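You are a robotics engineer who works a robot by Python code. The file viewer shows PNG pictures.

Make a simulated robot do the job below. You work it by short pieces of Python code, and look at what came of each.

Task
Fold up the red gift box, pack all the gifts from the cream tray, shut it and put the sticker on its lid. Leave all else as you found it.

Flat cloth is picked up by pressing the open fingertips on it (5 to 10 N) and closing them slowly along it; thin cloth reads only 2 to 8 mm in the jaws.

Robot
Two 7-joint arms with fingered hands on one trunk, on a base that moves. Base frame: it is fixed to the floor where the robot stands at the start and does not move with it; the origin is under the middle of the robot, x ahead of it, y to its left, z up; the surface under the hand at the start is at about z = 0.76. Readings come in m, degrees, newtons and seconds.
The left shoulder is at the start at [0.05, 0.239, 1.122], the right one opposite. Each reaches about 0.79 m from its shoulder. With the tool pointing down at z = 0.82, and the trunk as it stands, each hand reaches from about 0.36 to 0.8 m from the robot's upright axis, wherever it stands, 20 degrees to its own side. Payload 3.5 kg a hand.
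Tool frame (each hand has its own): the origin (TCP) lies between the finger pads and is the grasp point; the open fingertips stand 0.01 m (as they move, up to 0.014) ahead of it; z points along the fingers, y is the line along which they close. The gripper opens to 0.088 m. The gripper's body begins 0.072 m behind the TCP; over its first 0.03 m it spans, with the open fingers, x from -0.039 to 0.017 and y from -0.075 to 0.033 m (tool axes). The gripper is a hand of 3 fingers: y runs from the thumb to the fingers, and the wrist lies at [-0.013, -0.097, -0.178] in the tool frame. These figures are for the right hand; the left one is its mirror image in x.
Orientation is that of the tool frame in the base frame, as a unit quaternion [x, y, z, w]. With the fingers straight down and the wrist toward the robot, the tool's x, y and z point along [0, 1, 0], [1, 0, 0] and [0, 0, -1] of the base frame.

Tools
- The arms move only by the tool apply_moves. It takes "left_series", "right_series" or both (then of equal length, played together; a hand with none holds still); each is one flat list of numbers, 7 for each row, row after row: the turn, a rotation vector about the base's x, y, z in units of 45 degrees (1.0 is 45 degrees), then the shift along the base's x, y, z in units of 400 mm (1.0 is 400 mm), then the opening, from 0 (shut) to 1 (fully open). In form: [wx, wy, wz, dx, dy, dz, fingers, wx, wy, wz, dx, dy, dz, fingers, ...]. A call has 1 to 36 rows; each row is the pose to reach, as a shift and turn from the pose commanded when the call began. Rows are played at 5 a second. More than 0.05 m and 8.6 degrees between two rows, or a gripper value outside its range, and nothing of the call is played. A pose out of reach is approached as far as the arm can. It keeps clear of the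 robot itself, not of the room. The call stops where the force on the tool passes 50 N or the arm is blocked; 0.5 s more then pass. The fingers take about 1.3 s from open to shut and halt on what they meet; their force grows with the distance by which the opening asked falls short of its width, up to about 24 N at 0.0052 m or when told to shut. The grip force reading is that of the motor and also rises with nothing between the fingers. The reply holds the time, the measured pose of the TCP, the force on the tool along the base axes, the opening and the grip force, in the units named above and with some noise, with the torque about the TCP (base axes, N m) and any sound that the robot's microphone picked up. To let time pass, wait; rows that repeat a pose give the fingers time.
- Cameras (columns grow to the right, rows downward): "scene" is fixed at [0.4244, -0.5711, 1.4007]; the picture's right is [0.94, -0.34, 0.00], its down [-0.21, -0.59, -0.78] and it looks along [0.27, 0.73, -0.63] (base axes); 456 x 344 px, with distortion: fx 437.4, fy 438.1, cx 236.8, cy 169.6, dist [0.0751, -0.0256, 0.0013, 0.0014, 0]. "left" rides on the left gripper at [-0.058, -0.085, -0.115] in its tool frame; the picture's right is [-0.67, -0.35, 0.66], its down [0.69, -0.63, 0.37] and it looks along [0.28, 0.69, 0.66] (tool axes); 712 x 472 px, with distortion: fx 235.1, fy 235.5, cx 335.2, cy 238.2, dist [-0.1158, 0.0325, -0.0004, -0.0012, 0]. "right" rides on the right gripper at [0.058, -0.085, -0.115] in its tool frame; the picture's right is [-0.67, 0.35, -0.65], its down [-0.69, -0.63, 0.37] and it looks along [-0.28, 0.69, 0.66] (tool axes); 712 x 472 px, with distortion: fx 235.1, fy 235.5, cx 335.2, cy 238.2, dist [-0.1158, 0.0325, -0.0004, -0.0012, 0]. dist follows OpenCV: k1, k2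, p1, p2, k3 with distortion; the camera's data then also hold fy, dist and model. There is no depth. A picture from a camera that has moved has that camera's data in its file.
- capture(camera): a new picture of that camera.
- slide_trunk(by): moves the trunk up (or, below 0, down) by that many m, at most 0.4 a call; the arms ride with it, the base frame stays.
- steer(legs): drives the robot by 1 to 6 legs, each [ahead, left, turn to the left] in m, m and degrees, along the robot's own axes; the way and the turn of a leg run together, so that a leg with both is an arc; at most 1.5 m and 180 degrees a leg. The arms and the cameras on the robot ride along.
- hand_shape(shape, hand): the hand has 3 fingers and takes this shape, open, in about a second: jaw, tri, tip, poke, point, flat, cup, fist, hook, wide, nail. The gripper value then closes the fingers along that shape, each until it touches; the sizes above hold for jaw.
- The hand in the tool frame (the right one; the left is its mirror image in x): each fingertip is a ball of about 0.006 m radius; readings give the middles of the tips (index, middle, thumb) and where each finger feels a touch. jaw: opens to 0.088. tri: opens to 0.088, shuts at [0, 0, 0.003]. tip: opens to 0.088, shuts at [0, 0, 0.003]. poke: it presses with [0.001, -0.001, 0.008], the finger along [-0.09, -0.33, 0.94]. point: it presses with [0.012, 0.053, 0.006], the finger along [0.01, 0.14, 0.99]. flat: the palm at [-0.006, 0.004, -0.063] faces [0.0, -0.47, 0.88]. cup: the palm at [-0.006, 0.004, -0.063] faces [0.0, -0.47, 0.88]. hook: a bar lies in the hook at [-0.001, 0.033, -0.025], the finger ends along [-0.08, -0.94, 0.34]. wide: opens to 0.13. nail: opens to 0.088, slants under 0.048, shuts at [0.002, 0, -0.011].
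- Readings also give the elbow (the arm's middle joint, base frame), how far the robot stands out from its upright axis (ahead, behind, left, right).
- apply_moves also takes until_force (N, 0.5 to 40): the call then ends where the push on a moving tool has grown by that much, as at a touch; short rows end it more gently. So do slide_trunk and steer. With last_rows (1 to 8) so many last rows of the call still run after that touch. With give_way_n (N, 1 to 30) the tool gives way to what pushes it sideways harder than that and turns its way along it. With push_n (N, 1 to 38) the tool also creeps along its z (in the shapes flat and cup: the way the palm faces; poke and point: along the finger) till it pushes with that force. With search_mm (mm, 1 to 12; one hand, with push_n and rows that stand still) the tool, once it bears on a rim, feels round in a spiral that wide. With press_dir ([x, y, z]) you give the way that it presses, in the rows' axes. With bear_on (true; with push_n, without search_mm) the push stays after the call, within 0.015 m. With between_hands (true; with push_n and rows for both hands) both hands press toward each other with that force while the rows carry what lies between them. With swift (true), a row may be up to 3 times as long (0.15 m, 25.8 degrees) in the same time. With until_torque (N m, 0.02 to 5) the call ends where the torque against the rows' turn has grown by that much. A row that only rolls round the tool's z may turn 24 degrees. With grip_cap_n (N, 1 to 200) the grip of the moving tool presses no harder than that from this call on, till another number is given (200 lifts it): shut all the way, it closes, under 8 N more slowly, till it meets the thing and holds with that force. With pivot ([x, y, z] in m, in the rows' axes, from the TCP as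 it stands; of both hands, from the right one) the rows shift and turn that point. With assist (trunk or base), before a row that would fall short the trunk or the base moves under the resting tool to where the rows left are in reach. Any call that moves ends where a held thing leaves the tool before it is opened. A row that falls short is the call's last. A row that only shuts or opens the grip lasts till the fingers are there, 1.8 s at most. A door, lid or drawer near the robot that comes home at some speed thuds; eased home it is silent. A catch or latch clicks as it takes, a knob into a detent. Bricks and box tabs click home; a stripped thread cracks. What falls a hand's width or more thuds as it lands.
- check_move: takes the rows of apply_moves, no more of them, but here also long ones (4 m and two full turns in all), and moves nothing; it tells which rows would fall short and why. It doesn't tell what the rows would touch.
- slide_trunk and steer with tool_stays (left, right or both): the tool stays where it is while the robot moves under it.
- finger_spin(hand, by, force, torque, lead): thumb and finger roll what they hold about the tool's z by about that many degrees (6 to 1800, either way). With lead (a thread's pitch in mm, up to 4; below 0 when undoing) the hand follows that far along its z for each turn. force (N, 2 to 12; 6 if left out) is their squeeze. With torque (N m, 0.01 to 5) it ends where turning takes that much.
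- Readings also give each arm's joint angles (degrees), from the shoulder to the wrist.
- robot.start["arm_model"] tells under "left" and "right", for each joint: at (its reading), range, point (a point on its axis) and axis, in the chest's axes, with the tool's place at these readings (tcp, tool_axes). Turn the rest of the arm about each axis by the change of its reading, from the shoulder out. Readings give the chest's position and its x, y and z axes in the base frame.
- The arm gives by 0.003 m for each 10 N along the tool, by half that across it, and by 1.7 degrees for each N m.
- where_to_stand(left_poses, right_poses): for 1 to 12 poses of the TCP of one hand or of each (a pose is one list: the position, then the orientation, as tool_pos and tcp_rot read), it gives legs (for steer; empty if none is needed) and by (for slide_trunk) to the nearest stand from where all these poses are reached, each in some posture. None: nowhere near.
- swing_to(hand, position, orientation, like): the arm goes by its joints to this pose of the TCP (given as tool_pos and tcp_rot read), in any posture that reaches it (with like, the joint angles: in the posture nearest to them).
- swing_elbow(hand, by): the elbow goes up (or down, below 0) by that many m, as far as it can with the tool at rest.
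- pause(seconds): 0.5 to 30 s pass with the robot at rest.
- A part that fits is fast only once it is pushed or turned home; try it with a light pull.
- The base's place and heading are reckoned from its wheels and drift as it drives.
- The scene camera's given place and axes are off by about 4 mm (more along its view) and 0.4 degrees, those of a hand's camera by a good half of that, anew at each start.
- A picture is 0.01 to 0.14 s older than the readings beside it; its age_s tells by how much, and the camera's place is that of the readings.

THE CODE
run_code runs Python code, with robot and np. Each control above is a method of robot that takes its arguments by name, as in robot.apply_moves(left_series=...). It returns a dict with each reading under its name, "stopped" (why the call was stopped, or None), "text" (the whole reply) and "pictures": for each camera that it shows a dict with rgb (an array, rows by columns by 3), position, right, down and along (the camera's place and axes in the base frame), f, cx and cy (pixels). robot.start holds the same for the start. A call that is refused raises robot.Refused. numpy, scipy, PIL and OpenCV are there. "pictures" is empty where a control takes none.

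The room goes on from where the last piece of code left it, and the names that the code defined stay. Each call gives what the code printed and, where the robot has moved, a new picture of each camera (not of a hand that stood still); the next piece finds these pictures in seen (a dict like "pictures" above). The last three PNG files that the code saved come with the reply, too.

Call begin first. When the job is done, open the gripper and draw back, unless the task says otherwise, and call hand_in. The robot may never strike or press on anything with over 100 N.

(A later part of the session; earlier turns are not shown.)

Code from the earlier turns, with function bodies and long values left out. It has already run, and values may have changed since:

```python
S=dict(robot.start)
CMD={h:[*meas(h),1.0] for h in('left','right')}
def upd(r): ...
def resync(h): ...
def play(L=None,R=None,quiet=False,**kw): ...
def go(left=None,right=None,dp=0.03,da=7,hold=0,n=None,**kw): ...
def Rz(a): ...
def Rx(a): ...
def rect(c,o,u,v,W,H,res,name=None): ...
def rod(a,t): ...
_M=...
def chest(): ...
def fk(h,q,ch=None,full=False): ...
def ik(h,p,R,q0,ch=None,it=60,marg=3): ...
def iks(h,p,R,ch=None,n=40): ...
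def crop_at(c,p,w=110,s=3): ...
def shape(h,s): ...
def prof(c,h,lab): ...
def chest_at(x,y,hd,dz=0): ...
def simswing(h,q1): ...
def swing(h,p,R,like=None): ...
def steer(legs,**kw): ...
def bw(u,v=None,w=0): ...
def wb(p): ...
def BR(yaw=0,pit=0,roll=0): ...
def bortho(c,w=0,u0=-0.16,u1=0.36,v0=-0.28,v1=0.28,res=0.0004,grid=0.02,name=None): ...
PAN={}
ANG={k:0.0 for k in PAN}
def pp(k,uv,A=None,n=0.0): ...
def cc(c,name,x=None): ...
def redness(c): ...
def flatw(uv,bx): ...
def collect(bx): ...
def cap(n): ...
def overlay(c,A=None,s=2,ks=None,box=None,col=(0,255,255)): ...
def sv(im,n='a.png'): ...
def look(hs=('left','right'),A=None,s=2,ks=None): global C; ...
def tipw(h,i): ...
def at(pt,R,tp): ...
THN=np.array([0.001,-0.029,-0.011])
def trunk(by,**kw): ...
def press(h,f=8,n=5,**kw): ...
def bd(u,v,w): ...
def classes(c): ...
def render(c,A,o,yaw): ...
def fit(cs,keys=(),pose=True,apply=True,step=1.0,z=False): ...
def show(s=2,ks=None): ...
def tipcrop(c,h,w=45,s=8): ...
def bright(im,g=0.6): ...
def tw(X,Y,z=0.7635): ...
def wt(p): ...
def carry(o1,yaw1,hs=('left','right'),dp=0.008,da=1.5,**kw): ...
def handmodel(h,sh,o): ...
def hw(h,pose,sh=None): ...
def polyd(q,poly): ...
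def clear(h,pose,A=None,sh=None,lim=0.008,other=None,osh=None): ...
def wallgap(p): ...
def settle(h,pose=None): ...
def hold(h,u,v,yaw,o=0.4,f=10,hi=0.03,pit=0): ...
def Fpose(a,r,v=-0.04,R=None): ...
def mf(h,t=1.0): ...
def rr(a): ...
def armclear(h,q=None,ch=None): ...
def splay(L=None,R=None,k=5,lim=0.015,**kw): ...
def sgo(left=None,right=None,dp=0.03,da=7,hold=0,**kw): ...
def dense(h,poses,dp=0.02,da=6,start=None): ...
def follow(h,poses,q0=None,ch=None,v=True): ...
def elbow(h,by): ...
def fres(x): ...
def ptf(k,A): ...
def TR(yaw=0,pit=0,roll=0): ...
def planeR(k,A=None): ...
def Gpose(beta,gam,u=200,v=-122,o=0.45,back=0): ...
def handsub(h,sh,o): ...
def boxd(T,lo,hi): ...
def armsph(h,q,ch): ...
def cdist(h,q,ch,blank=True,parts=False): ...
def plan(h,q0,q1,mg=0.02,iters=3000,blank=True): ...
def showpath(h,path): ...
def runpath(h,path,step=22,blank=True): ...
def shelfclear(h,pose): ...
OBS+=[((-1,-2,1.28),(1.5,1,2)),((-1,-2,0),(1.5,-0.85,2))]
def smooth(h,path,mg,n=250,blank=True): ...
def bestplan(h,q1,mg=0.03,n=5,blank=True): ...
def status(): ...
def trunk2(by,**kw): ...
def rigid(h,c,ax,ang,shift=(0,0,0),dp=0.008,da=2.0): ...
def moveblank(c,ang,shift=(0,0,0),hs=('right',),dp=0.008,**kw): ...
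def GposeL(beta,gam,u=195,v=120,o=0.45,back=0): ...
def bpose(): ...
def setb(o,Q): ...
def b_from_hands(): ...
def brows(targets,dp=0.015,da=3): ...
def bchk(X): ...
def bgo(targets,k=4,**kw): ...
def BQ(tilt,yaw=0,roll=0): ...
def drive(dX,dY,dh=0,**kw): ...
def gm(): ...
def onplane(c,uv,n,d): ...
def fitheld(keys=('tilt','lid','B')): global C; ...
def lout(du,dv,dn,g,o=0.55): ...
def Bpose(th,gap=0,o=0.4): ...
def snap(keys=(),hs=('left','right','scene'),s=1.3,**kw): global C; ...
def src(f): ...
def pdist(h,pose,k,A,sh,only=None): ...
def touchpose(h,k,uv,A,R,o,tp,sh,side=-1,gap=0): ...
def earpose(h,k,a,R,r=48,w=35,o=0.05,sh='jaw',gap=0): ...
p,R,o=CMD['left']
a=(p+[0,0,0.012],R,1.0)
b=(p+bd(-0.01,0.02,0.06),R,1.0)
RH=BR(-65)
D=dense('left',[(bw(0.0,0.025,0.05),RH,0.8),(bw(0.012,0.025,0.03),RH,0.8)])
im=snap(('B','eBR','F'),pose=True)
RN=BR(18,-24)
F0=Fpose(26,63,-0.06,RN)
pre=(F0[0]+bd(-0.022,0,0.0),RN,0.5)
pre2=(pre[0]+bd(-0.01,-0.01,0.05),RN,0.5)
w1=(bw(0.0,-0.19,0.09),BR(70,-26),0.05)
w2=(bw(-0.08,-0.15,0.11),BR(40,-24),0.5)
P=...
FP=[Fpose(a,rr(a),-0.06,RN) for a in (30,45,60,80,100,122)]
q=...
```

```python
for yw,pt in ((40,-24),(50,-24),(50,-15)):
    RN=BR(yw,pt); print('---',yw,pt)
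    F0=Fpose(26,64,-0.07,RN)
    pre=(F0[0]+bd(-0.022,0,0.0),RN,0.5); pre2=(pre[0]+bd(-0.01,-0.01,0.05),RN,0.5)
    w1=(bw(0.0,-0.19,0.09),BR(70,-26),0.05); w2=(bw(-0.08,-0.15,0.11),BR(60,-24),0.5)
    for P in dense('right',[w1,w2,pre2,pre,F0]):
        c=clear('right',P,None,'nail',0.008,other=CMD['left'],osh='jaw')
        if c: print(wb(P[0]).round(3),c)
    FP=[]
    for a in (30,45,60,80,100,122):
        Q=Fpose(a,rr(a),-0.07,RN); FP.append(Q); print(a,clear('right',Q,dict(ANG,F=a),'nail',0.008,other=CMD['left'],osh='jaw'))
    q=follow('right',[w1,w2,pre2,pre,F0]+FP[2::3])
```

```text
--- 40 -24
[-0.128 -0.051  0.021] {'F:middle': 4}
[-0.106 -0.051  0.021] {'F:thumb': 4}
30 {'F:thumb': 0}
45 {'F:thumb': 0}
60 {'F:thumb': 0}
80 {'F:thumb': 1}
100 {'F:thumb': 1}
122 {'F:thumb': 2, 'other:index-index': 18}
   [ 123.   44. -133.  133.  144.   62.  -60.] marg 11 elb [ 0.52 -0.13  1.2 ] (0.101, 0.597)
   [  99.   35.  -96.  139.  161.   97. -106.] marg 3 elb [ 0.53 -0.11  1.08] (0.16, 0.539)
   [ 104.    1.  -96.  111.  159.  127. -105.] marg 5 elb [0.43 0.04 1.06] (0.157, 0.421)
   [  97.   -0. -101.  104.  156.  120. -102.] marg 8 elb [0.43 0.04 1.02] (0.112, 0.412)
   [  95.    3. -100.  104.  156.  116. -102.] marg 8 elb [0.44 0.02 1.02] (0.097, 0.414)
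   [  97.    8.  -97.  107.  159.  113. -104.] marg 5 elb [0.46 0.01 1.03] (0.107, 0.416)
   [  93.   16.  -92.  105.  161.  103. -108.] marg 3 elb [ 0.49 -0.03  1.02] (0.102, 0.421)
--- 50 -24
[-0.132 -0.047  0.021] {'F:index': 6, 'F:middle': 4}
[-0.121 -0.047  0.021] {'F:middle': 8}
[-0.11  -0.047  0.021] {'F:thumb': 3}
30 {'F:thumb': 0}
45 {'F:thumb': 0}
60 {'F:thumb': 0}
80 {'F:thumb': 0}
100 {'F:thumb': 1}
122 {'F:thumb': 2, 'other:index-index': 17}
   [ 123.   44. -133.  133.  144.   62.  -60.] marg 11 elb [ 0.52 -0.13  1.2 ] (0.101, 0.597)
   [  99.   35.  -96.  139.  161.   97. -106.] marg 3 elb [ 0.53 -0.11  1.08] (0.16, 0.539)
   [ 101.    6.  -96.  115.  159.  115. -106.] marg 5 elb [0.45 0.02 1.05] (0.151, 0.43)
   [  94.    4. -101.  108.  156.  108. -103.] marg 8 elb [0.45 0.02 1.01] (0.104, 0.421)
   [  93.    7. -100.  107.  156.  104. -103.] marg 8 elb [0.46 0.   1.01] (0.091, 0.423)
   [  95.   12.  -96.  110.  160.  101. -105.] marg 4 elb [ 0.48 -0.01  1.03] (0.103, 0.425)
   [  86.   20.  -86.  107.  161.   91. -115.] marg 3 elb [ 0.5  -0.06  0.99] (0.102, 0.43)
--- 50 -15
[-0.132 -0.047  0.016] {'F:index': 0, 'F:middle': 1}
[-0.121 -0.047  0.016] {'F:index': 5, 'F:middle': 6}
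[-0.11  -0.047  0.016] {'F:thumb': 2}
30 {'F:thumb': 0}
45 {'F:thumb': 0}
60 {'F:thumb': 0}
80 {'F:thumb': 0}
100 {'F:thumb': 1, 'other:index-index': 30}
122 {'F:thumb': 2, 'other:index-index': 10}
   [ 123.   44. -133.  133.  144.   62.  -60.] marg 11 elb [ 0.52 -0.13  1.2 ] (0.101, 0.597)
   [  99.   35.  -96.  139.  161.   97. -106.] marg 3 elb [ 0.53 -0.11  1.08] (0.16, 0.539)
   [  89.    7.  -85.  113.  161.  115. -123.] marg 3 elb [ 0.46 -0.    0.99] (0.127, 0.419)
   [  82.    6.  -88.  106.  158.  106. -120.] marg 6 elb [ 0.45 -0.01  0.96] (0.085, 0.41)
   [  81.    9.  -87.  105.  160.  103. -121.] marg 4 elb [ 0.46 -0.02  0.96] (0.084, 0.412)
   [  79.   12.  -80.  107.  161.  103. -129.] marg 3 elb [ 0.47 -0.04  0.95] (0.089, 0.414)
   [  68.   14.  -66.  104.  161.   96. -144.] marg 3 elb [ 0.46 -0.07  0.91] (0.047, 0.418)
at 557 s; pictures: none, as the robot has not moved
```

```python
THNh={'right':THN,'left':THN*np.array([-1,1,1])}
def Fp(h,a,r,v,R,o=0.5):
    A=dict(ANG,F=a); return (at(bw(pp('F',(-69-r,v*1000),A,-9.5)),R,THNh[h]),R,o)
for yw,pt in ((75,0),(85,0),(75,-10)):
    HR=(bw(0.010,-0.02,0.0085),BR(yw,pt),0.6)
    print('R',yw,pt,clear('right',HR,dict(ANG,F=122),'jaw',0.015))
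    follow('right',[(bw(0.0,-0.17,0.10),BR(75,-20),0.05),(bw(0.0,-0.02,0.10),BR(yw,pt),0.6),HR])
HR=(bw(0.010,-0.02,0.0085),BR(80,0),0.6)
for yw,pt in ((-15,-24),(-30,-24),(0,-24)):
    RL=BR(yw,pt); print('L',yw,pt)
    F0=Fp('left',26,64,0.06,RL); pre=(F0[0]+bd(-0.02,0,0.002),RL,0.5); pre2=(pre[0]+bd(-0.005,0.0,0.06),RL,0.5)
    FP=[]
    for a in (30,80,100,122):
        Q=Fp('left',a,rr(a),0.06,RL); FP.append(Q); print(a,clear('left',Q,dict(ANG,F=a),'nail',0.008,other=HR,osh='jaw'))
    q=follow('left',[(bw(0.0,0.03,0.07),BR(-65)),pre2,pre,F0]+FP[1::2])
```

```text
R 75 0 {'base:thumb': 0, 'base:index': 0, 'base:middle': 0, 'table:thumb': 3, 'table:index': 3, 'table:middle': 3}
   [ 130.   41. -134.  128.  152.   46.  -52.] marg 12 elb [ 0.5  -0.11  1.24] (0.123, 0.57)
   [ 143.    6. -137.   86.  161.   -3.    1.] marg 3 elb [0.38 0.04 1.24] (0.183, 0.381)
   [ 131.   -1. -142.   78.  158.    4.   -2.] marg 5 elb [0.39 0.06 1.17] (0.092, 0.382)
R 85 0 {'base:thumb': 0, 'base:index': 0, 'base:middle': 0, 'DR:wrist': 11, 'table:thumb': 3, 'table:index': 3, 'table:middle': 3}
   [ 130.   41. -134.  128.  152.   46.  -52.] marg 12 elb [ 0.5  -0.11  1.24] (0.123, 0.57)
   [ 137.   12. -131.   84.  161.   -9.  -12.] marg 3 elb [0.41 0.02 1.23] (0.183, 0.381)
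   [ 125.    6. -134.   76.  157.   -3.  -16.] marg 7 elb [0.43 0.04 1.16] (0.092, 0.382)
R 75 -10 {'base:thumb': -6, 'base:index': 5, 'base:middle': 5, 'table:thumb': -3, 'table:index': 8, 'table:middle': 8}
   [ 130.   41. -134.  128.  152.   46.  -52.] marg 12 elb [ 0.5  -0.11  1.24] (0.123, 0.57)
   [ 143.    7. -138.   93.  161.   16.   -9.] marg 3 elb [0.38 0.03 1.25] (0.17, 0.402)
   [ 130.    1. -142.   85.  157.   23.  -13.] marg 5 elb [0.4  0.05 1.17] (0.079, 0.403)
L -15 -24
30 {'F:thumb': 0}
80 {'F:thumb': 1}
100 {'F:thumb': 2, 'other:index-palm': 29}
122 {'F:thumb': 2, 'other:index-index': 22}
   [ 55.  57. -35.  94. 124. -90. -24.] marg 40 elb [0.11 0.5  0.97] (0.153, 0.079)
   [ -9.  67.   7. 135.  76. -38.   8.] marg 9 elb [-0.14  0.46  0.96] (0.164, 0.08)
   [ -7.  61.  -2. 129.  72. -34.  -2.] marg 15 elb [-0.13  0.45  0.93] (0.113, 0.098)
   [ -2.  59.  -5. 126.  71. -36.   0.] marg 18 elb [-0.11  0.45  0.91] (0.099, 0.097)
   [ 10.  59.  -7. 125.  71. -44.  10.] marg 19 elb [-0.07  0.47  0.91] (0.111, 0.084)
   [ 19.  56. -12. 119.  71. -47.  11.] marg 25 elb [-0.02  0.47  0.9 ] (0.102, 0.088)
L -30 -24
30 {'F:thumb': 0}
80 {'F:thumb': 1}
100 {'F:thumb': 1, 'other:index-index': 21}
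122 {'F:thumb': 2, 'other:index-palm': 9}
   [ 55.  57. -35.  94. 124. -90. -24.] marg 40 elb [0.11 0.5  0.97] (0.153, 0.079)
   [ -5.  69.   6. 128. 108. -43. -24.] marg 16 elb [-0.12  0.47  0.97] (0.157, 0.072)
   [ -3.  61.  -2. 122. 105. -43. -32.] marg 22 elb [-0.12  0.46  0.93] (0.105, 0.091)
   [  2.  61.  -5. 120. 103. -43. -30.] marg 24 elb [-0.1   0.46  0.92] (0.091, 0.088)
   [ 13.  63.  -9. 118. 101. -45. -20.] marg 26 elb [-0.06  0.49  0.93] (0.107, 0.072)
   [ 23.  60. -15. 111.  99. -47. -18.] marg 33 elb [-0.01  0.49  0.92] (0.102, 0.075)
L 0 -24
30 {'F:thumb': 0}
80 {'F:thumb': 1}
100 {'F:thumb': 2}
122 {'F:thumb': 2}
   [ 55.  57. -35.  94. 124. -90. -24.] marg 40 elb [0.11 0.5  0.97] (0.153, 0.079)
   IK fail [0.305 0.405 0.847] [ -5.  62.   5. 139.  58. -50.  32.]
at 557 s; pictures: none, as the robot has not moved
```

```python
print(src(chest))
def chest_for(dX=0,dY=0,dh=0,dz=0):
    c=chest(); x,y,hd=S['robot x, y, heading']; o=np.array([x,y,0]); Z=Rz(dh).as_matrix()
    return (o+Z@(c[0]-o)+tw(dX,dY,dz),Z@c[1])
def nat(h,P,ch,seeds=None):
    best=None; m=_M[h]
    for q0 in seeds or ([50,50,-40,95,100,-50,-10],[30,40,-30,110,80,-60,20],[70,50,-70,100,110,-20,-30],[60,30,-60,100,60,-70,40]):
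        q,pts=ik(h,np.array(P[0]),P[1],q0,ch,it=100)
        if q is not None:
            mg=min((q-m['rg'][:,0]).min(),(m['rg'][:,1]-q).min())
            if best is None or mg>best[0]: best=(mg,q,pts)
    return best
RL=BR(-15,-24); RS=BR(80,-24)
tests=[('right',HR),('left',Fp('left',26,64,0.06,RL)),('left',Fp('left',122,58,0.06,RL)),('left',(bw(-0.069,0.04,0.055),BR(0))),('right',(bw(-0.08,-0.155,0.025),BR(60,-20))),('right',(bw(-0.04,-0.225,0.04),RS)),('right',(bw(-0.02,-0.08,0.15),RS)),('right',(bw(-0.0,-0.06,0.03),BR(90,0)))]
for cfg in ((0,0,0),(0,0,15),(-0.05,0,0),(-0.05,0,12),(-0.05,0,25)):
    ch=chest_for(*cfg); print(cfg)
    for h,P in tests:
        b=nat(h,P,ch); print('  ',h,None if b is None else (round(b[0]),b[1].round().astype(int).tolist(),wt(b[2][3]).round(2).tolist(),armclear(h,b[1],ch)))
```

```text
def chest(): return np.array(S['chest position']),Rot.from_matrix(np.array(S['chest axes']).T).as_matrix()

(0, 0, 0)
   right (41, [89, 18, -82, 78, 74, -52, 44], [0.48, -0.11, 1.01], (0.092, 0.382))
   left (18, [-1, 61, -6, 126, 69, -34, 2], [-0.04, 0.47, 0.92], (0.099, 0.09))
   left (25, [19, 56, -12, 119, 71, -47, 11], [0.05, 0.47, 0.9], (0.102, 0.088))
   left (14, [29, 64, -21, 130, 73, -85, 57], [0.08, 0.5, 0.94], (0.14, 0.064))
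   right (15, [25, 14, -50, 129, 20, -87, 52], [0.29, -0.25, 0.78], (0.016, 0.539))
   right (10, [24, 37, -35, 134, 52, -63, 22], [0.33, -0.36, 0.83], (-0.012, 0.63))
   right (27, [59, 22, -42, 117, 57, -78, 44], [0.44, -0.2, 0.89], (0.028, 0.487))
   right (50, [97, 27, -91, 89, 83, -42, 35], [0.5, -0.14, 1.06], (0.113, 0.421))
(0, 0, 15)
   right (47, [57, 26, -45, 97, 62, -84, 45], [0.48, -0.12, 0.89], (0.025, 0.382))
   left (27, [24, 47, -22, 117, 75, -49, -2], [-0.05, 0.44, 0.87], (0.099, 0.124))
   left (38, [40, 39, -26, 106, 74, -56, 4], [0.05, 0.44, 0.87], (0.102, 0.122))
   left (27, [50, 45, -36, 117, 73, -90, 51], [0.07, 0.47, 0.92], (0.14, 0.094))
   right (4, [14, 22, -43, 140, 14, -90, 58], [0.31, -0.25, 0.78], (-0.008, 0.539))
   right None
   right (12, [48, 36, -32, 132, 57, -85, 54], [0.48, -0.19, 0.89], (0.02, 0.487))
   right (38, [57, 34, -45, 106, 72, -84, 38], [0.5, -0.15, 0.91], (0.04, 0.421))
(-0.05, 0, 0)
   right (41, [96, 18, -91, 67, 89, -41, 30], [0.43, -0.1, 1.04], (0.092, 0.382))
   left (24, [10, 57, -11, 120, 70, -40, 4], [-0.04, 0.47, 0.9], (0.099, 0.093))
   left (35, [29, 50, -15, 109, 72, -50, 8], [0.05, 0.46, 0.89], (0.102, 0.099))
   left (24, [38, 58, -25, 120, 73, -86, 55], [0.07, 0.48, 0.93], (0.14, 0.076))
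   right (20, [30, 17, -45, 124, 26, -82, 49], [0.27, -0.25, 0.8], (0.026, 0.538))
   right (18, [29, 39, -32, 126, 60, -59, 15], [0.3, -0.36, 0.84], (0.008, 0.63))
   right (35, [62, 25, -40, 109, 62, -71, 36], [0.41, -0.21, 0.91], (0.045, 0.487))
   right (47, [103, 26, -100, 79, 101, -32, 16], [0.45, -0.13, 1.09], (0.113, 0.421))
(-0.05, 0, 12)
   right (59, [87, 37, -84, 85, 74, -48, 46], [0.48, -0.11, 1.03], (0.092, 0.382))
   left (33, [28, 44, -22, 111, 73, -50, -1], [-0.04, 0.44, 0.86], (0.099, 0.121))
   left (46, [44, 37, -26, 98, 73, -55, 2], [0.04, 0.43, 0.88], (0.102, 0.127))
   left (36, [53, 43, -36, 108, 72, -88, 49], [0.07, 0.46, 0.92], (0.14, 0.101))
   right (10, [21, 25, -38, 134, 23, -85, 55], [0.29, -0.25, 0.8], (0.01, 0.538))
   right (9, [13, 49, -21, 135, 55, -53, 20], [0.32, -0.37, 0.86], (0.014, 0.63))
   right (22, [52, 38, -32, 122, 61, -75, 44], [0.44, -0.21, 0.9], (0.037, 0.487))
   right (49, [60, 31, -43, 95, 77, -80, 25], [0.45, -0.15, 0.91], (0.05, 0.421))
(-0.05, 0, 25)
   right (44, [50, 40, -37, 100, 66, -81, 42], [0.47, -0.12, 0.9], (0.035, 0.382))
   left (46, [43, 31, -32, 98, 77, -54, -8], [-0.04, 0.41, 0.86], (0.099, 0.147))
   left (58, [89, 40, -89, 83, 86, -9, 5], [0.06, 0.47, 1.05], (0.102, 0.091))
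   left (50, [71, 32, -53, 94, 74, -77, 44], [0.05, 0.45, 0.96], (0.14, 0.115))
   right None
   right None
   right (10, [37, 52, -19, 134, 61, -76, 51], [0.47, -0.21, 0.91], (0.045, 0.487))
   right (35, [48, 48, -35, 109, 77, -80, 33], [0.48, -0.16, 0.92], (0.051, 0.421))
at 557 s; pictures: none, as the robot has not moved
```

```python
def release(h,dz=0.03):
    resync(h); p,R,o=CMD[h]
    r=robot.apply_moves(**{h+'_series':[x for z in np.linspace(0,dz,5)[1:] for x in (0,0,0,0,0,float(z/0.4),float(o))]}); upd(r); resync(h)
    r=robot.pause(seconds=0.5); upd(r); resync(h)
release('left')
sgo(left=(bw(-0.01,0.03,0.10),BR(-60),0.6),right=(bw(0.0,-0.19,0.13),BR(78,-15),0.05))
drive(-0.06,0)
status()
elbow('right',-0.15)
im=snap(('B','eBR','F'),pose=True); sv(im)
```

```text
t=560.2 stop=None
 l p=[0.4214, 0.3806, 0.865] F=[0.2, -0.1, -0.2] M=[-0.02, 0.01, -0.01] op=0.0556 gf=0.0 elb=[0.0957, 0.5169, 0.9923]
 r p=[0.4467, 0.1627, 0.8965] F=[0.7, 0.2, 0.6] M=[0.01, 0.0, 0.0] op=0.0042 gf=0.1 elb=[0.4741, -0.1393, 1.2828]
  left joints allow a turn about the tool's z of: [60.0, -130.0] | right joints allow a turn about the tool's z of: [20.0, -280.0]
{'left': (0.187, 0.063), 'right': (0.165, 0.583)}
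None robot [-0.016 -0.027] 17.6 []
left [0.414 0.315 0.866] [ 56.  62. -33. 100. 124. -87. -16.] {'unit': 0.092, 'wall': 0.054, 'floor': 0.857, 'base': 0.62, 'torso': 0.314, 'blank': 0.063}
right [0.405 0.095 0.896] [ 140.   46. -138.  131.  155.   32.  -45.] {'unit': 0.12, 'wall': 0.492, 'floor': 0.885, 'base': 0.617, 'torso': 0.143, 'blank': 0.097}
t=562.5 stop=None
 r p=[0.3872, 0.1538, 0.8953] F=[0.3, 0.4, 0.2] M=[0.0, 0.02, -0.03] op=0.0042 gf=0.2 elb=[0.4207, -0.1584, 1.275]
  right hand out of reach, approached as far as the arm can: row 1
[138.3, 47.6, -135.0, 131.0, 159.7, 31.0, -50.9] (0.167, 0.583)
fit [0.4338 0.3549 0.7635] 3.83 {'B': 87.4, 'eBR': 102.6, 'F': 28.2} gain 670
at 562 s; pictures: scene, right, left, a.png
```

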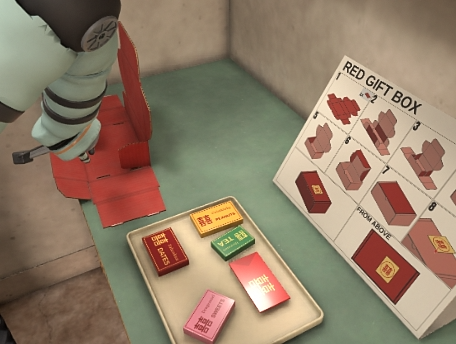

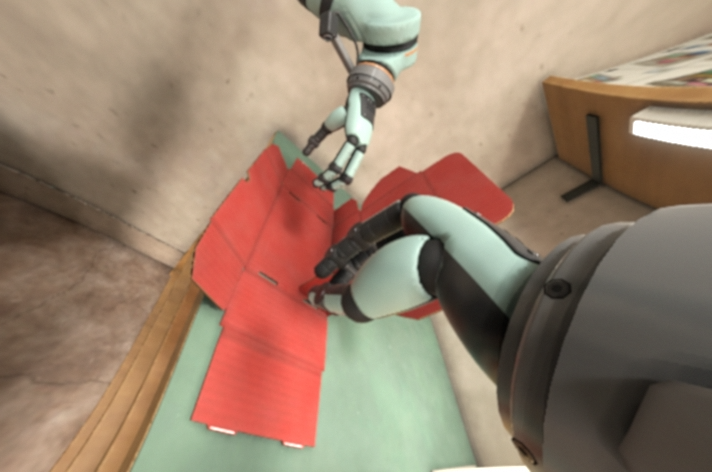

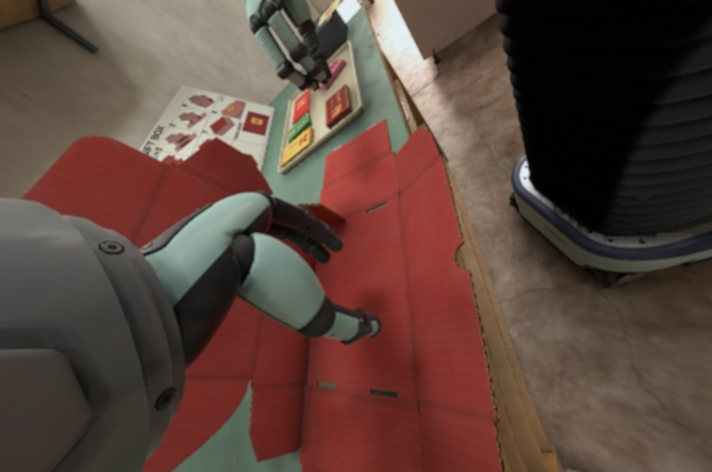

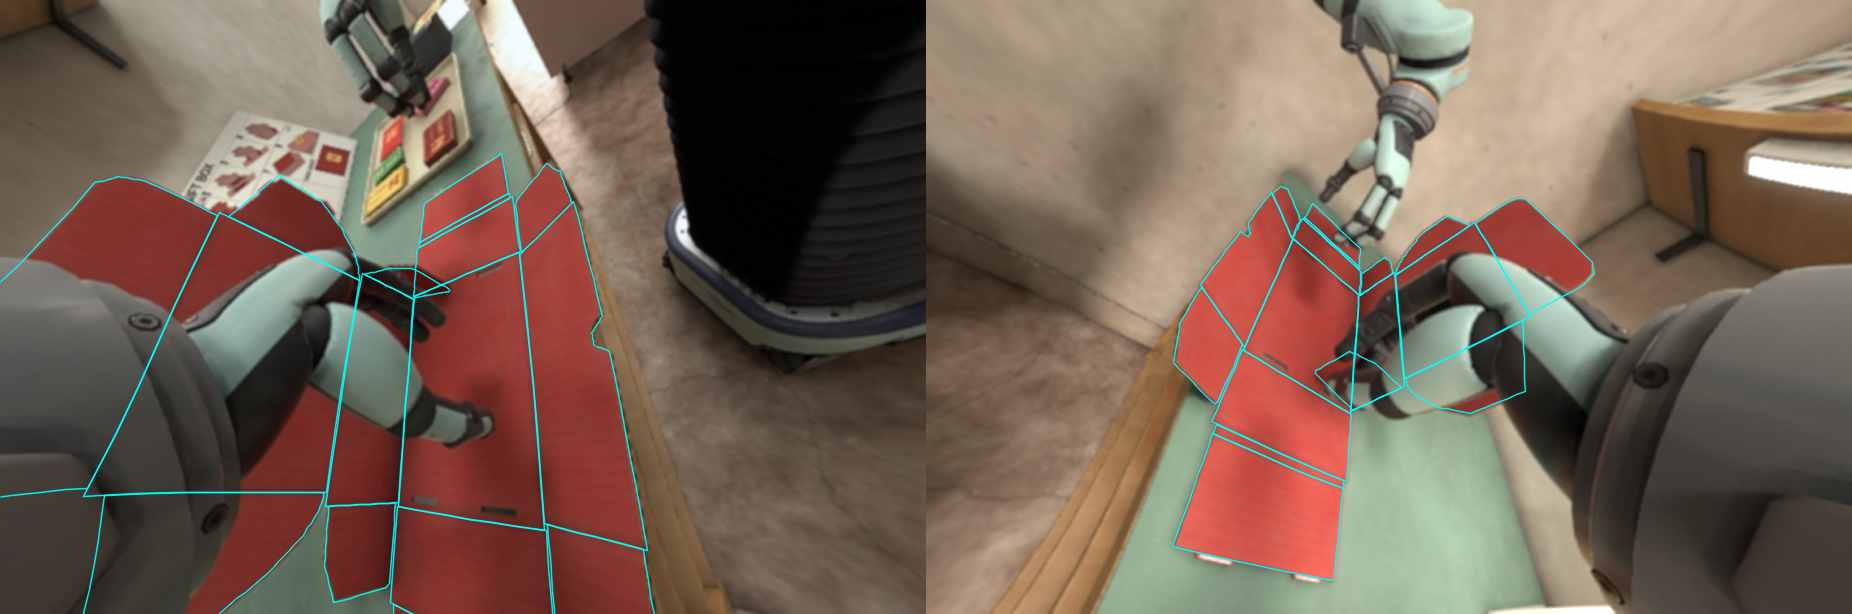

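```python
OBS0=list(OBS)
def boxobs():
    out=[]
    for ks in (['base','F','B','eFL','eFR','eBL','eBR','SL','SR','IL','IR'],['lid','T','DL','DR']):
        P=np.concatenate([wt(bw(pp(k,np.array(PAN[k][3])))) for k in ks]); out.append((tuple(P.min(0)),tuple(P.max(0))))
    return out
def handobs(h):
    nm,W,r=hw(h,CMD[h]); T=wt(W); return [(tuple((T-r[:,None]).min(0)),tuple((T+r[:,None]).max(0)))]
resync('right'); resync('left')
OBS[:]=OBS0+boxobs()+handobs('left'); print(np.round(OBS[-3:],2))
tgt=(bw(-0.04,-0.17,0.16),BR(70,-5))
b=nat('right',tgt,chest()); print(b[0],b[1].round(),wt(b[2][3]).round(2),cdist('right',b[1],chest(),False,True))
path=bestplan('right',b[1],mg=0.03,blank=False); showpath('right',path)
```

```text
[[[0.34 0.02 0.76]
  [0.57 0.55 0.84]]

 [[0.54 0.12 0.84]
  [0.57 0.44 1.04]]

 [[0.3  0.26 0.86]
  [0.45 0.46 1.09]]]
23.441368399425016 [  69.   35.  -41.  121.   82. -102.   65.] [ 0.43 -0.24  0.96] {'unit': 0.057, 'wall': 0.462, 'floor': 0.889, 'base': 0.614, 'torso': 0.164}
0 [226]
[ 115   43 -104  128  134  -13  -13] tcp [0.22 0.12 0.9 ] elb [ 0.44 -0.2   1.18] {'unit': 0.118, 'wall': 0.461, 'floor': 0.885, 'base': 0.586, 'torso': 0.067, 'blank': 0.138}
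[ 92  39 -73 124 109 -57  25] tcp [0.24 0.12 0.9 ] elb [ 0.45 -0.21  1.07] {'unit': 0.103, 'wall': 0.45, 'floor': 0.89, 'base': 0.593, 'torso': 0.071, 'blank': 0.13}
[  69   35  -41  121   82 -102   65] tcp [0.43 0.12 0.92] elb [ 0.43 -0.24  0.96] {'unit': 0.057, 'wall': 0.462, 'floor': 0.889, 'base': 0.614, 'torso': 0.164, 'blank': 0.119}
at 562 s; pictures: none, as the robot has not moved
```

```python
runpath('right',path,blank=False); OBS[:]=OBS0
CMD['right']=[tgt[0],tgt[1],0.05]; settle('right')
shape('left','nail')
RL=BR(-15,-24)
F0=Fp('left',25,64,0.06,RL); pre=(F0[0]+bd(-0.02,0,0.003),RL,0.5); pre2=(pre[0]+bd(-0.005,0.0,0.07),RL,0.5)
D=dense('left',[pre2,pre]); print([c for c in (clear('left',P,None,'nail',0.008,other=CMD['right'],osh='jaw') for P in D) if c])
follow('left',[pre2,pre])
splay(L=D)
HR=(bw(0.010,-0.02,0.0085),BR(78,0),0.6)
D=dense('right',[(bw(0.005,-0.02,0.11),HR[1],0.6),(bw(0.010,-0.02,0.03),HR[1],0.6)]); print([c for c in (clear('right',P,None,'jaw',0.012,other=CMD['left'],osh='nail') for P in D) if c])
follow('right',D[3::4])
```

```text
t=567.1 stop=None
 r p=[0.4048, 0.1834, 0.9248] F=[-0.6, -0.1, -0.6] M=[0.01, -0.02, 0.0] op=0.0042 gf=0.1 elb=[0.4537, -0.178, 0.9635]
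[68.9, 35.6, -40.6, 121.3, 83.0, -101.5, 65.2] {'unit': 0.056, 'wall': 0.464, 'floor': 0.891, 'base': 0.616, 'torso': 0.161}
[]
   [ 10.  68.  -5. 128.  75. -42.  15.] marg 16 elb [-0.13  0.48  0.96] (0.172, 0.062)
   [  9.  60. -12. 121.  70. -36.   4.] marg 23 elb [-0.13  0.46  0.92] (0.113, 0.083)
t=573.0 stop=None
 l p=[0.3077, 0.3993, 0.7844] F=[0.1, -0.7, 0.0] M=[-0.03, 0.02, -0.03] op=0.0433 gf=0.0 elb=[-0.1374, 0.462, 0.9127]
  left joints allow a turn about the tool's z of: [250.0, -100.0]
{'left': (0.116, 0.086)}
[]
   [ 73.  24. -44. 101.  78. -95.  52.] marg 43 elb [ 0.44 -0.12  0.96] (0.094, 0.465)
   [ 79.  14. -45.  79.  76. -87.  37.] marg 37 elb [ 0.42 -0.06  0.97] (0.107, 0.396)
   [ 77.   9. -46.  69.  71. -78.  27.] marg 32 elb [ 0.4  -0.04  0.96] (0.091, 0.379)
at 573 s; pictures: scene, right, left
```

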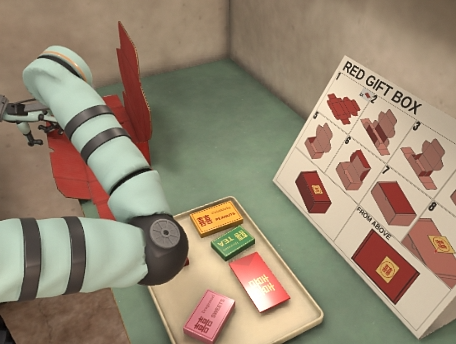

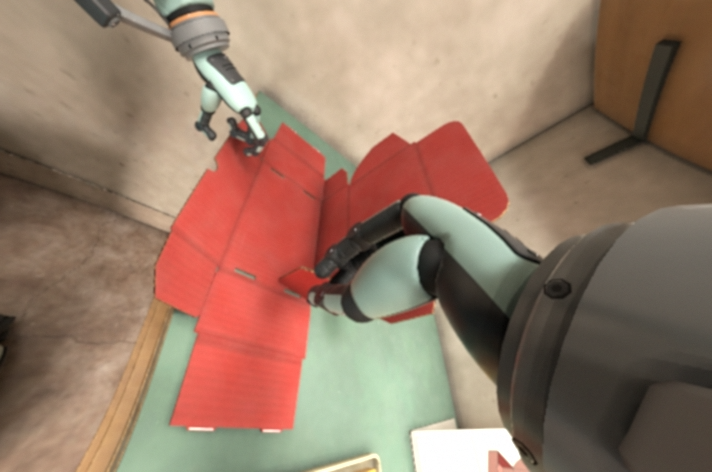

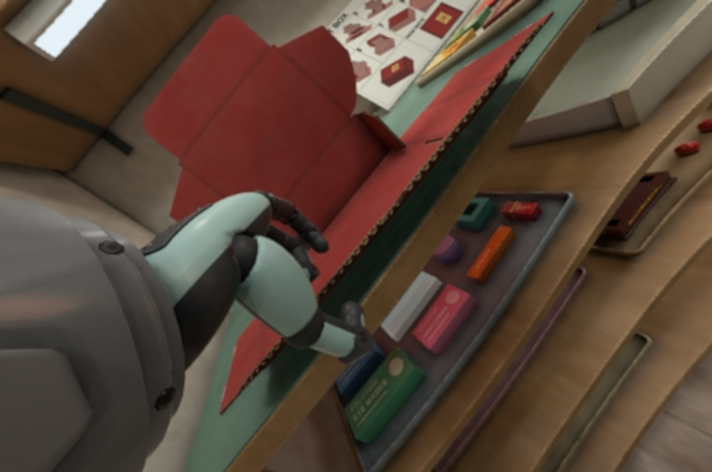

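```python
splay(R=D,quiet=True)
hold('right',0.010,-0.02,78,o=0.6,f=18,hi=0.012)
im=snap(('B','F'),pose=True)
D=dense('left',[Fp('left',25,64,0.06,RL)]+[Fp('left',a,rr(a),0.06,RL) for a in range(30,81,10)],dp=0.007)
splay(L=D,k=8); print(mf('left'),mf('right'))
ANG['F']=80
im=snap(('B','F'),pose=True); sv(im)
```

```text
t=581.3 stop=None
 r p=[0.4454, 0.3347, 0.7733] F=[3.4, -0.2, 18.7] M=[-0.08, -0.05, -0.02] op=0.0526 gf=0.1 elb=[0.3926, -0.0485, 0.9368]
  right_touch: [[0.008, 0.0349, 0.0106], [-0.0077, 0.0312, 0.0098], [0.0019, -0.0377, 0.0084]] | right joints allow a turn about the tool's z of: [80.0, -40.0]
fit [0.4343 0.3534 0.7635] 3.99 {'B': 87.6, 'F': 29.6} gain 359
t=585.0 stop=None
 l p=[0.3697, 0.4018, 0.8203] F=[-3.0, -0.7, -1.3] M=[0.01, -0.03, 0.03] op=0.0448 gf=0.1 elb=[-0.0696, 0.4741, 0.9105]
  left_touch: [-, -, [0.0015, -0.0251, -0.0096]] | right_touch: [-, [-0.0072, 0.0323, 0.0099], [0.0036, -0.0379, 0.0091]] | left joints allow a turn about the tool's z of: [250.0, -120.0]
{'left': (0.114, 0.081)}
[-1.71 -0.08 -2.  ] [-0.9  -2.84 18.2 ]
fit [0.433  0.3534 0.7635] 3.86 {'B': 87.4, 'F': 76.7} gain 12525
at 587 s; pictures: scene, right, left, a.png
```

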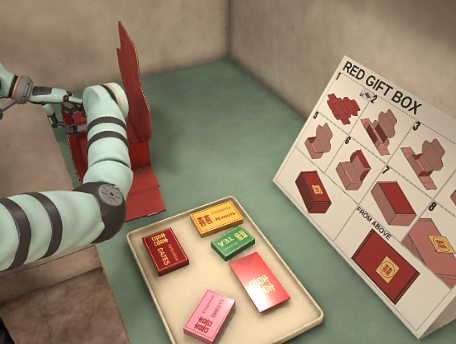

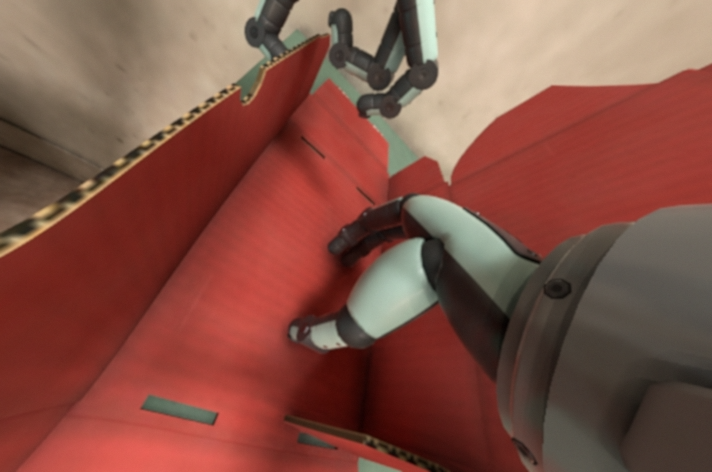

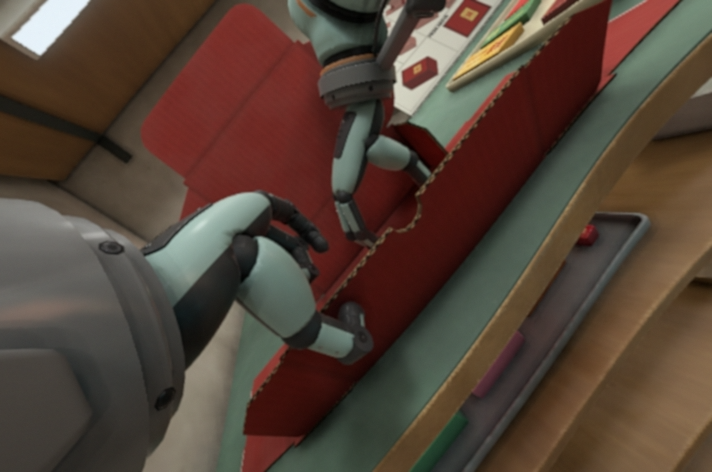

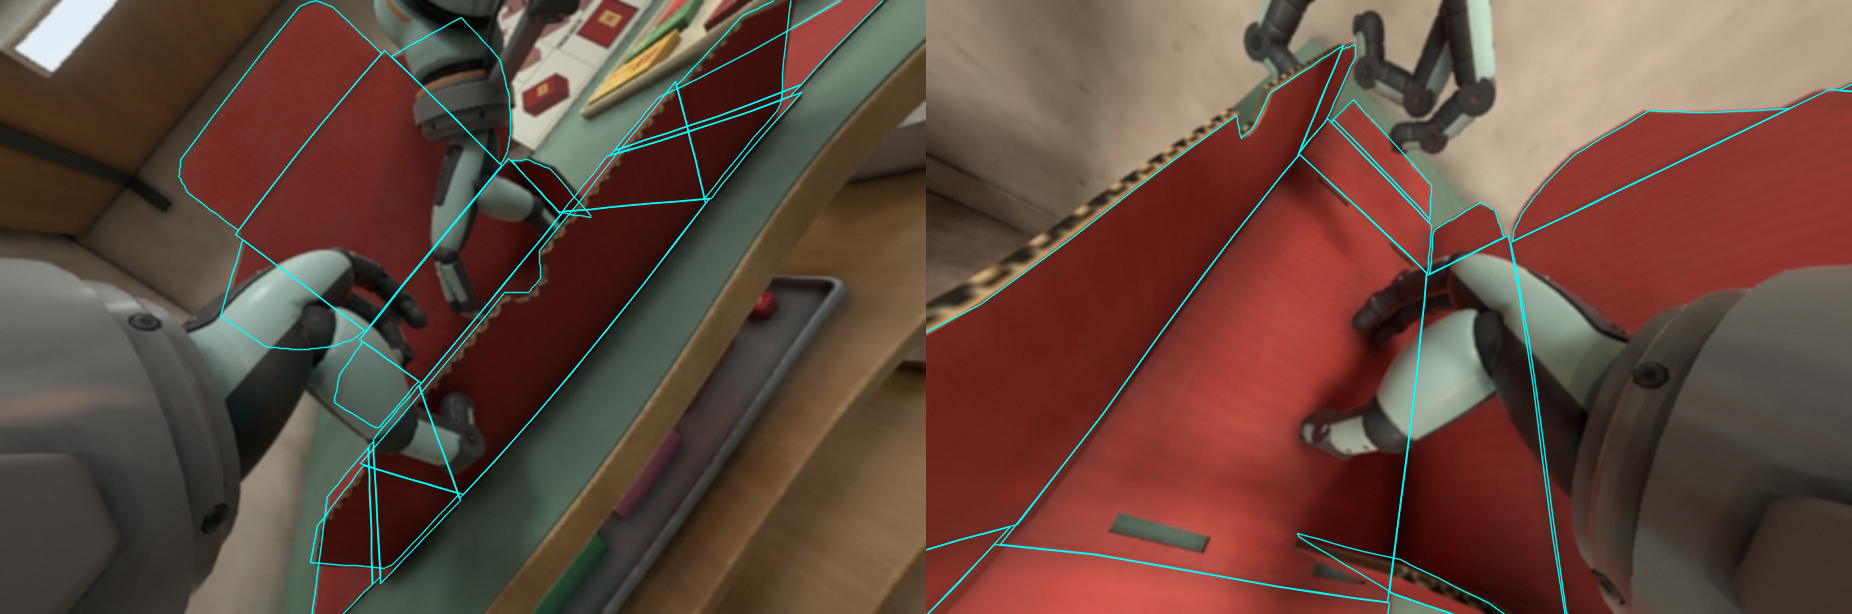

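```python
PP=[Fp('left',a,57,0.063,RL) for a in (88,96,104,112,118,123)]
print(clear('left',PP[-1],dict(ANG,F=120),'nail',0.01,other=CMD['right'],osh='jaw'),clear('right',CMD['right'],dict(ANG,F=122),'jaw',0.015))
D=dense('left',PP,dp=0.007)
splay(L=D,k=8); print(mf('left',2))
ANG['F']=119
im=snap(('F',),pose=False); sv(im,'a.png')
D=dense('left',[Fp('left',a,57,0.063,RL) for a in (110,100,90,80)],dp=0.007)
splay(L=D,k=8,quiet=True)
ANG['F']=92
im=snap(('F',),pose=True); sv(im,'b.png')
```

```text
{'F:thumb': -1, 'other:index-index': 23} {'base:thumb': 2, 'base:index': 1, 'base:middle': 1, 'table:thumb': 5, 'table:index': 4, 'table:middle': 4}
t=590.0 stop=None
 l p=[0.4095, 0.4086, 0.8199] F=[-2.7, -0.5, 0.3] M=[0.01, 0.05, 0.02] op=0.0447 gf=0.0 elb=[-0.0297, 0.4714, 0.9046]
  left_touch: [-, -, [0.0027, -0.0261, -0.0041]] | right_touch: [-, [-0.0082, 0.0317, 0.0101], [0.0035, -0.0369, 0.01]] | left joints allow a turn about the tool's z of: [240.0, -130.0]
{'left': (0.104, 0.091)}
[-2.43 -0.44  2.1 ]
fit [0.433  0.3534 0.7635] 3.86 {'F': 120.0} gain 12
t=592.9 stop=stopped in row 3 (right hand): the held thing left the tool; the commanded pose is now the measured one
 l p=[0.4056, 0.4076, 0.8218] F=[-2.1, -0.2, 1.6] M=[0.0, 0.03, 0.03] op=0.0444 gf=0.2 elb=[-0.0335, 0.4736, 0.9048]
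  left_touch: [-, -, [0.0023, -0.026, -0.0038]] | right_touch: [-, [-0.0084, 0.0309, 0.0091], [0.0038, -0.0331, 0.0092]] | left joints allow a turn about the tool's z of: [240.0, -130.0] | stopped in row 3 (right hand): the held thing left the tool; the commanded pose is now the measured one
HALT at row 8 {'left': (0.108, 0.088)}
t=592.9 stop=stopped in row 3 (right hand): the held thing left the tool; the commanded pose is now the measured one
 l p=[0.4056, 0.4076, 0.8218] F=[-2.1, -0.2, 1.6] M=[0.0, 0.03, 0.03] op=0.0444 gf=0.2 elb=[-0.0335, 0.4736, 0.9048]
 r p=[0.4441, 0.3358, 0.7708] F=[1.3, 4.0, 16.7] M=[-0.22, 0.05, -0.01] op=0.0513 gf=0.0 elb=[0.3894, -0.0478, 0.9323]
  left_touch: [-, -, [0.0023, -0.026, -0.0038]] | right_touch: [-, [-0.0084, 0.0309, 0.0091], [0.0038, -0.0331, 0.0092]] | left joints allow a turn about the tool's z of: [240.0, -130.0] | stopped in row 3 (right hand): the held thing left the tool; the commanded pose is now the measured one
Traceback (most recent call last):
  File "code119", line 8, in <module>
    splay(L=D,k=8,quiet=True)
    ~~~~~^^^^^^^^^^^^^^^^^^^^
  File "code46", line 16, in splay
    print('HALT at row',i+k,ac); brief(r); raise RuntimeError('halt')
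                                           ^^^^^^^^^^^^^^^^^^^^^^^^^^
RuntimeError: halt
at 593 s; pictures: scene, left, a.png
```

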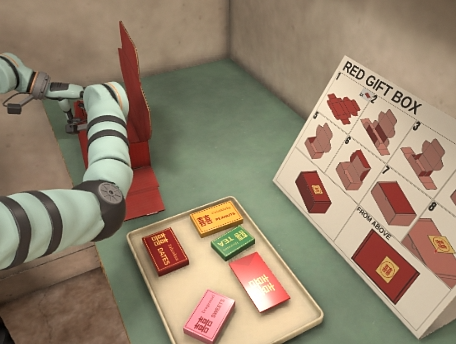

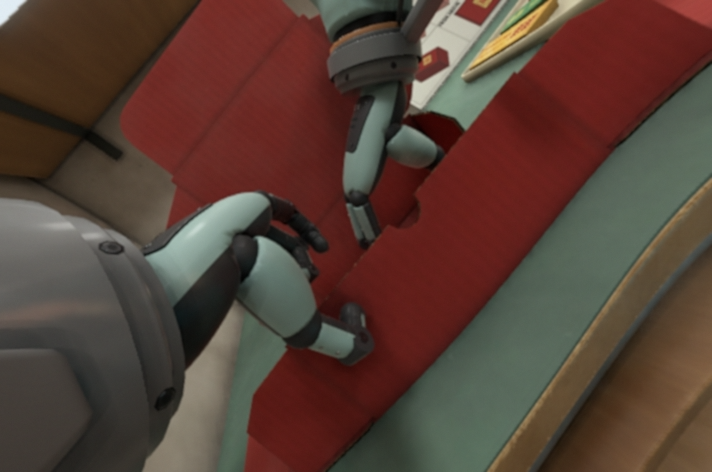

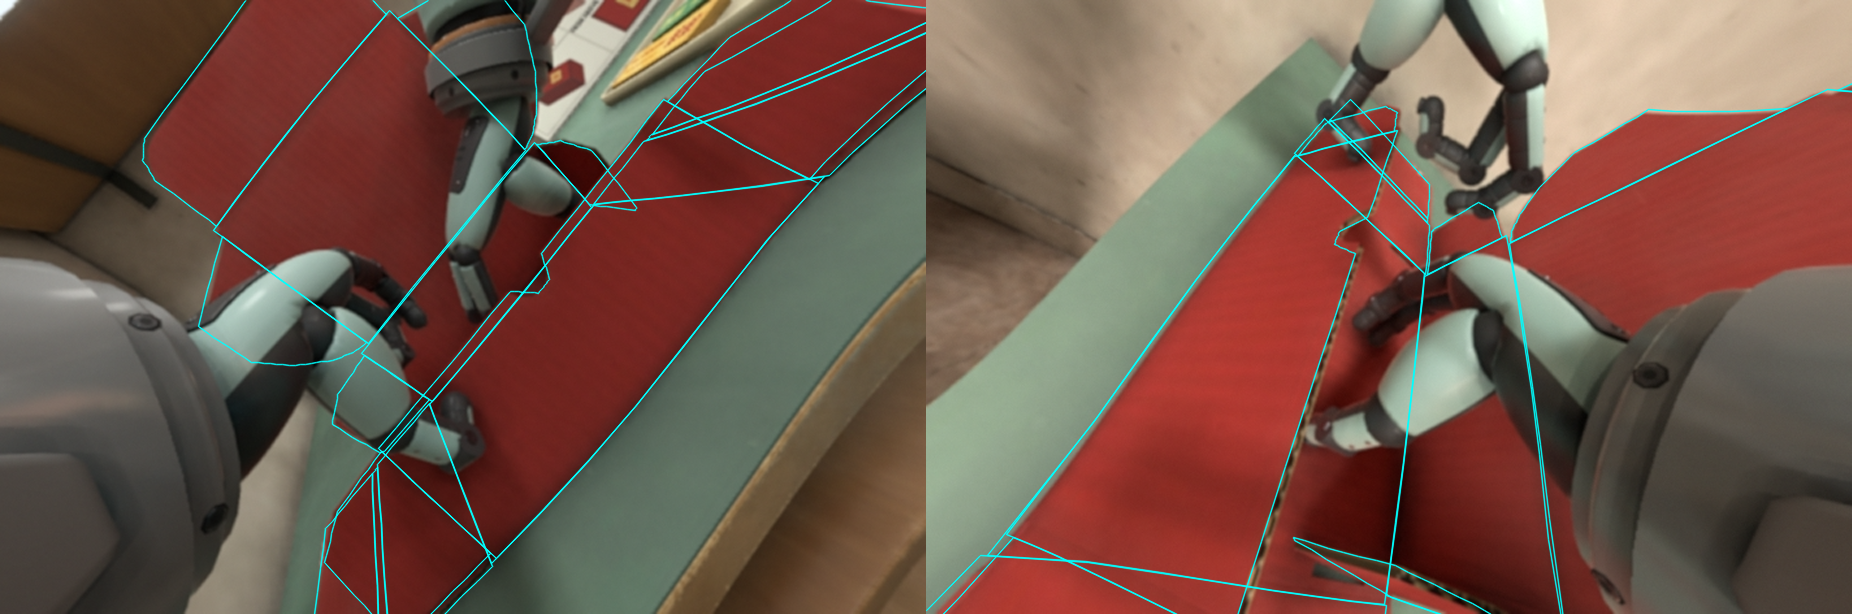

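```python
resync('left')
D=dense('left',[Fp('left',a,57,0.063,RL) for a in (108,100,90,80)],dp=0.007)
splay(L=D,k=8)
ANG['F']=92
im=snap(('F',),pose=True); sv(im,'b.png')
```

```text
t=595.5 stop=None
 l p=[0.3742, 0.4056, 0.8176] F=[-0.4, 0.3, 0.1] M=[0.01, 0.03, 0.01] op=0.0435 gf=0.0 elb=[-0.0675, 0.4721, 0.9103]
  right_touch: [-, [-0.0088, 0.0328, 0.0101], [0.0027, -0.0367, 0.0097]] | left joints allow a turn about the tool's z of: [240.0, -120.0]
{'left': (0.11, 0.082)}
fit [0.4348 0.3562 0.7635] 3.25 {'F': 85.3} gain 19595
at 596 s; pictures: scene, left, b.png
```

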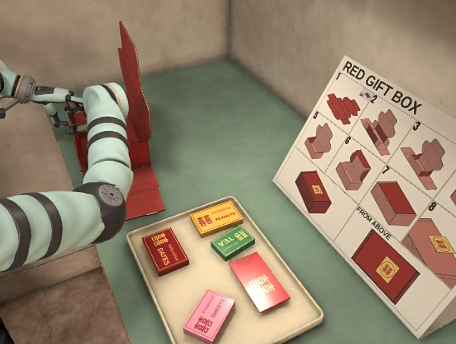

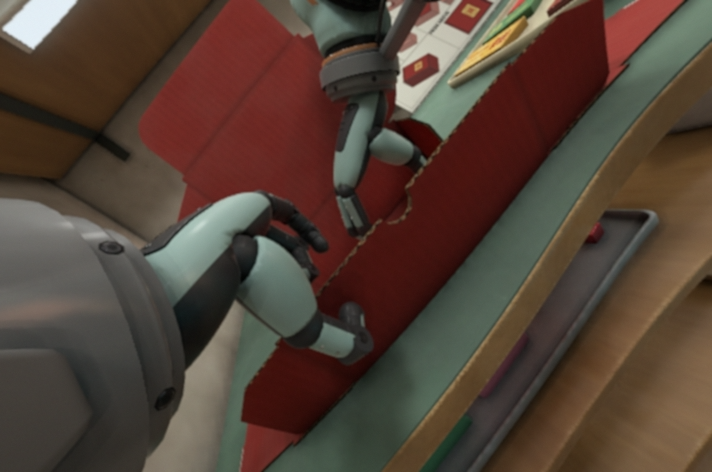

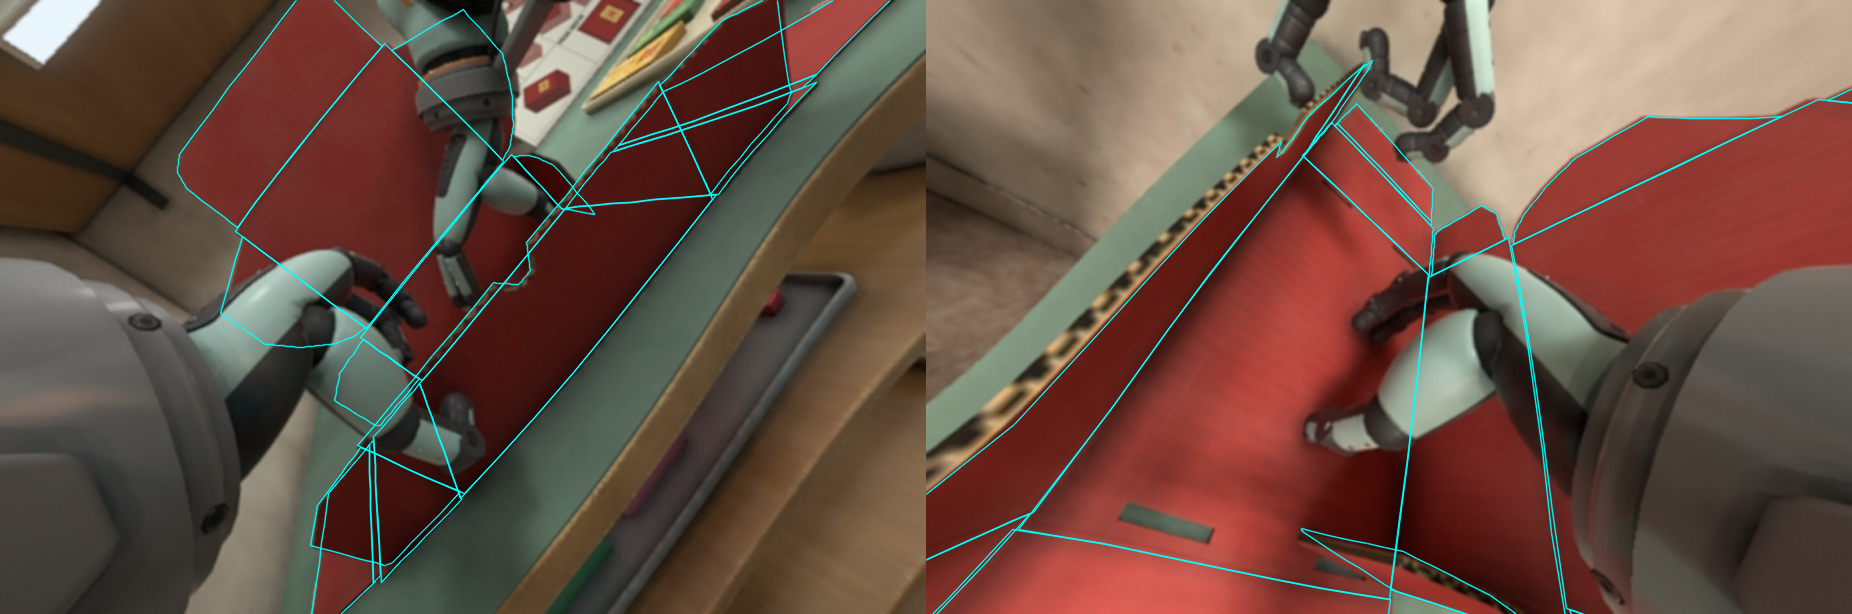

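```python
D=dense('left',[Fp('left',a,57,0.063,RL) for a in (90,100,110,120,127)],dp=0.007)
r=play(L=D+[D[-1]]*6); 
resync('left') if r['stopped'] else None
robot.pause(seconds=1)
D=dense('left',[Fp('left',a,57,0.063,RL) for a in (120,110,100,90,80)],dp=0.007)
r=play(L=D)
ANG['F']=89
im=snap(('F','B'),pose=True); sv(im,'b.png')
```

```text
t=599.2 stop=None
 l p=[0.4217, 0.4124, 0.8146] F=[-2.2, -1.9, 1.3] M=[0.0, 0.03, 0.05] op=0.0443 gf=0.2 elb=[-0.0209, 0.4707, 0.9052]
  left_touch: [-, -, [0.0024, -0.0251, -0.0044]] | right_touch: [[0.0083, 0.0343, 0.0096], [-0.0084, 0.0322, 0.0102], [0.0027, -0.0362, 0.0094]] | left joints allow a turn about the tool's z of: [240.0, -130.0]
t=602.5 stop=None
 l p=[0.376, 0.4114, 0.8174] F=[1.0, -0.6, 0.1] M=[0.03, -0.01, -0.01] op=0.0445 gf=0.0 elb=[-0.0677, 0.4734, 0.9118]
  right_touch: [[0.0087, 0.0351, 0.0098], [-0.0077, 0.0325, 0.0106], [0.0031, -0.0364, 0.0089]] | left joints allow a turn about the tool's z of: [240.0, -120.0]
fit [0.4367 0.3547 0.7635] 3.03 {'F': 94.2, 'B': 87.7} gain 14093
at 603 s; pictures: scene, left, b.png
```

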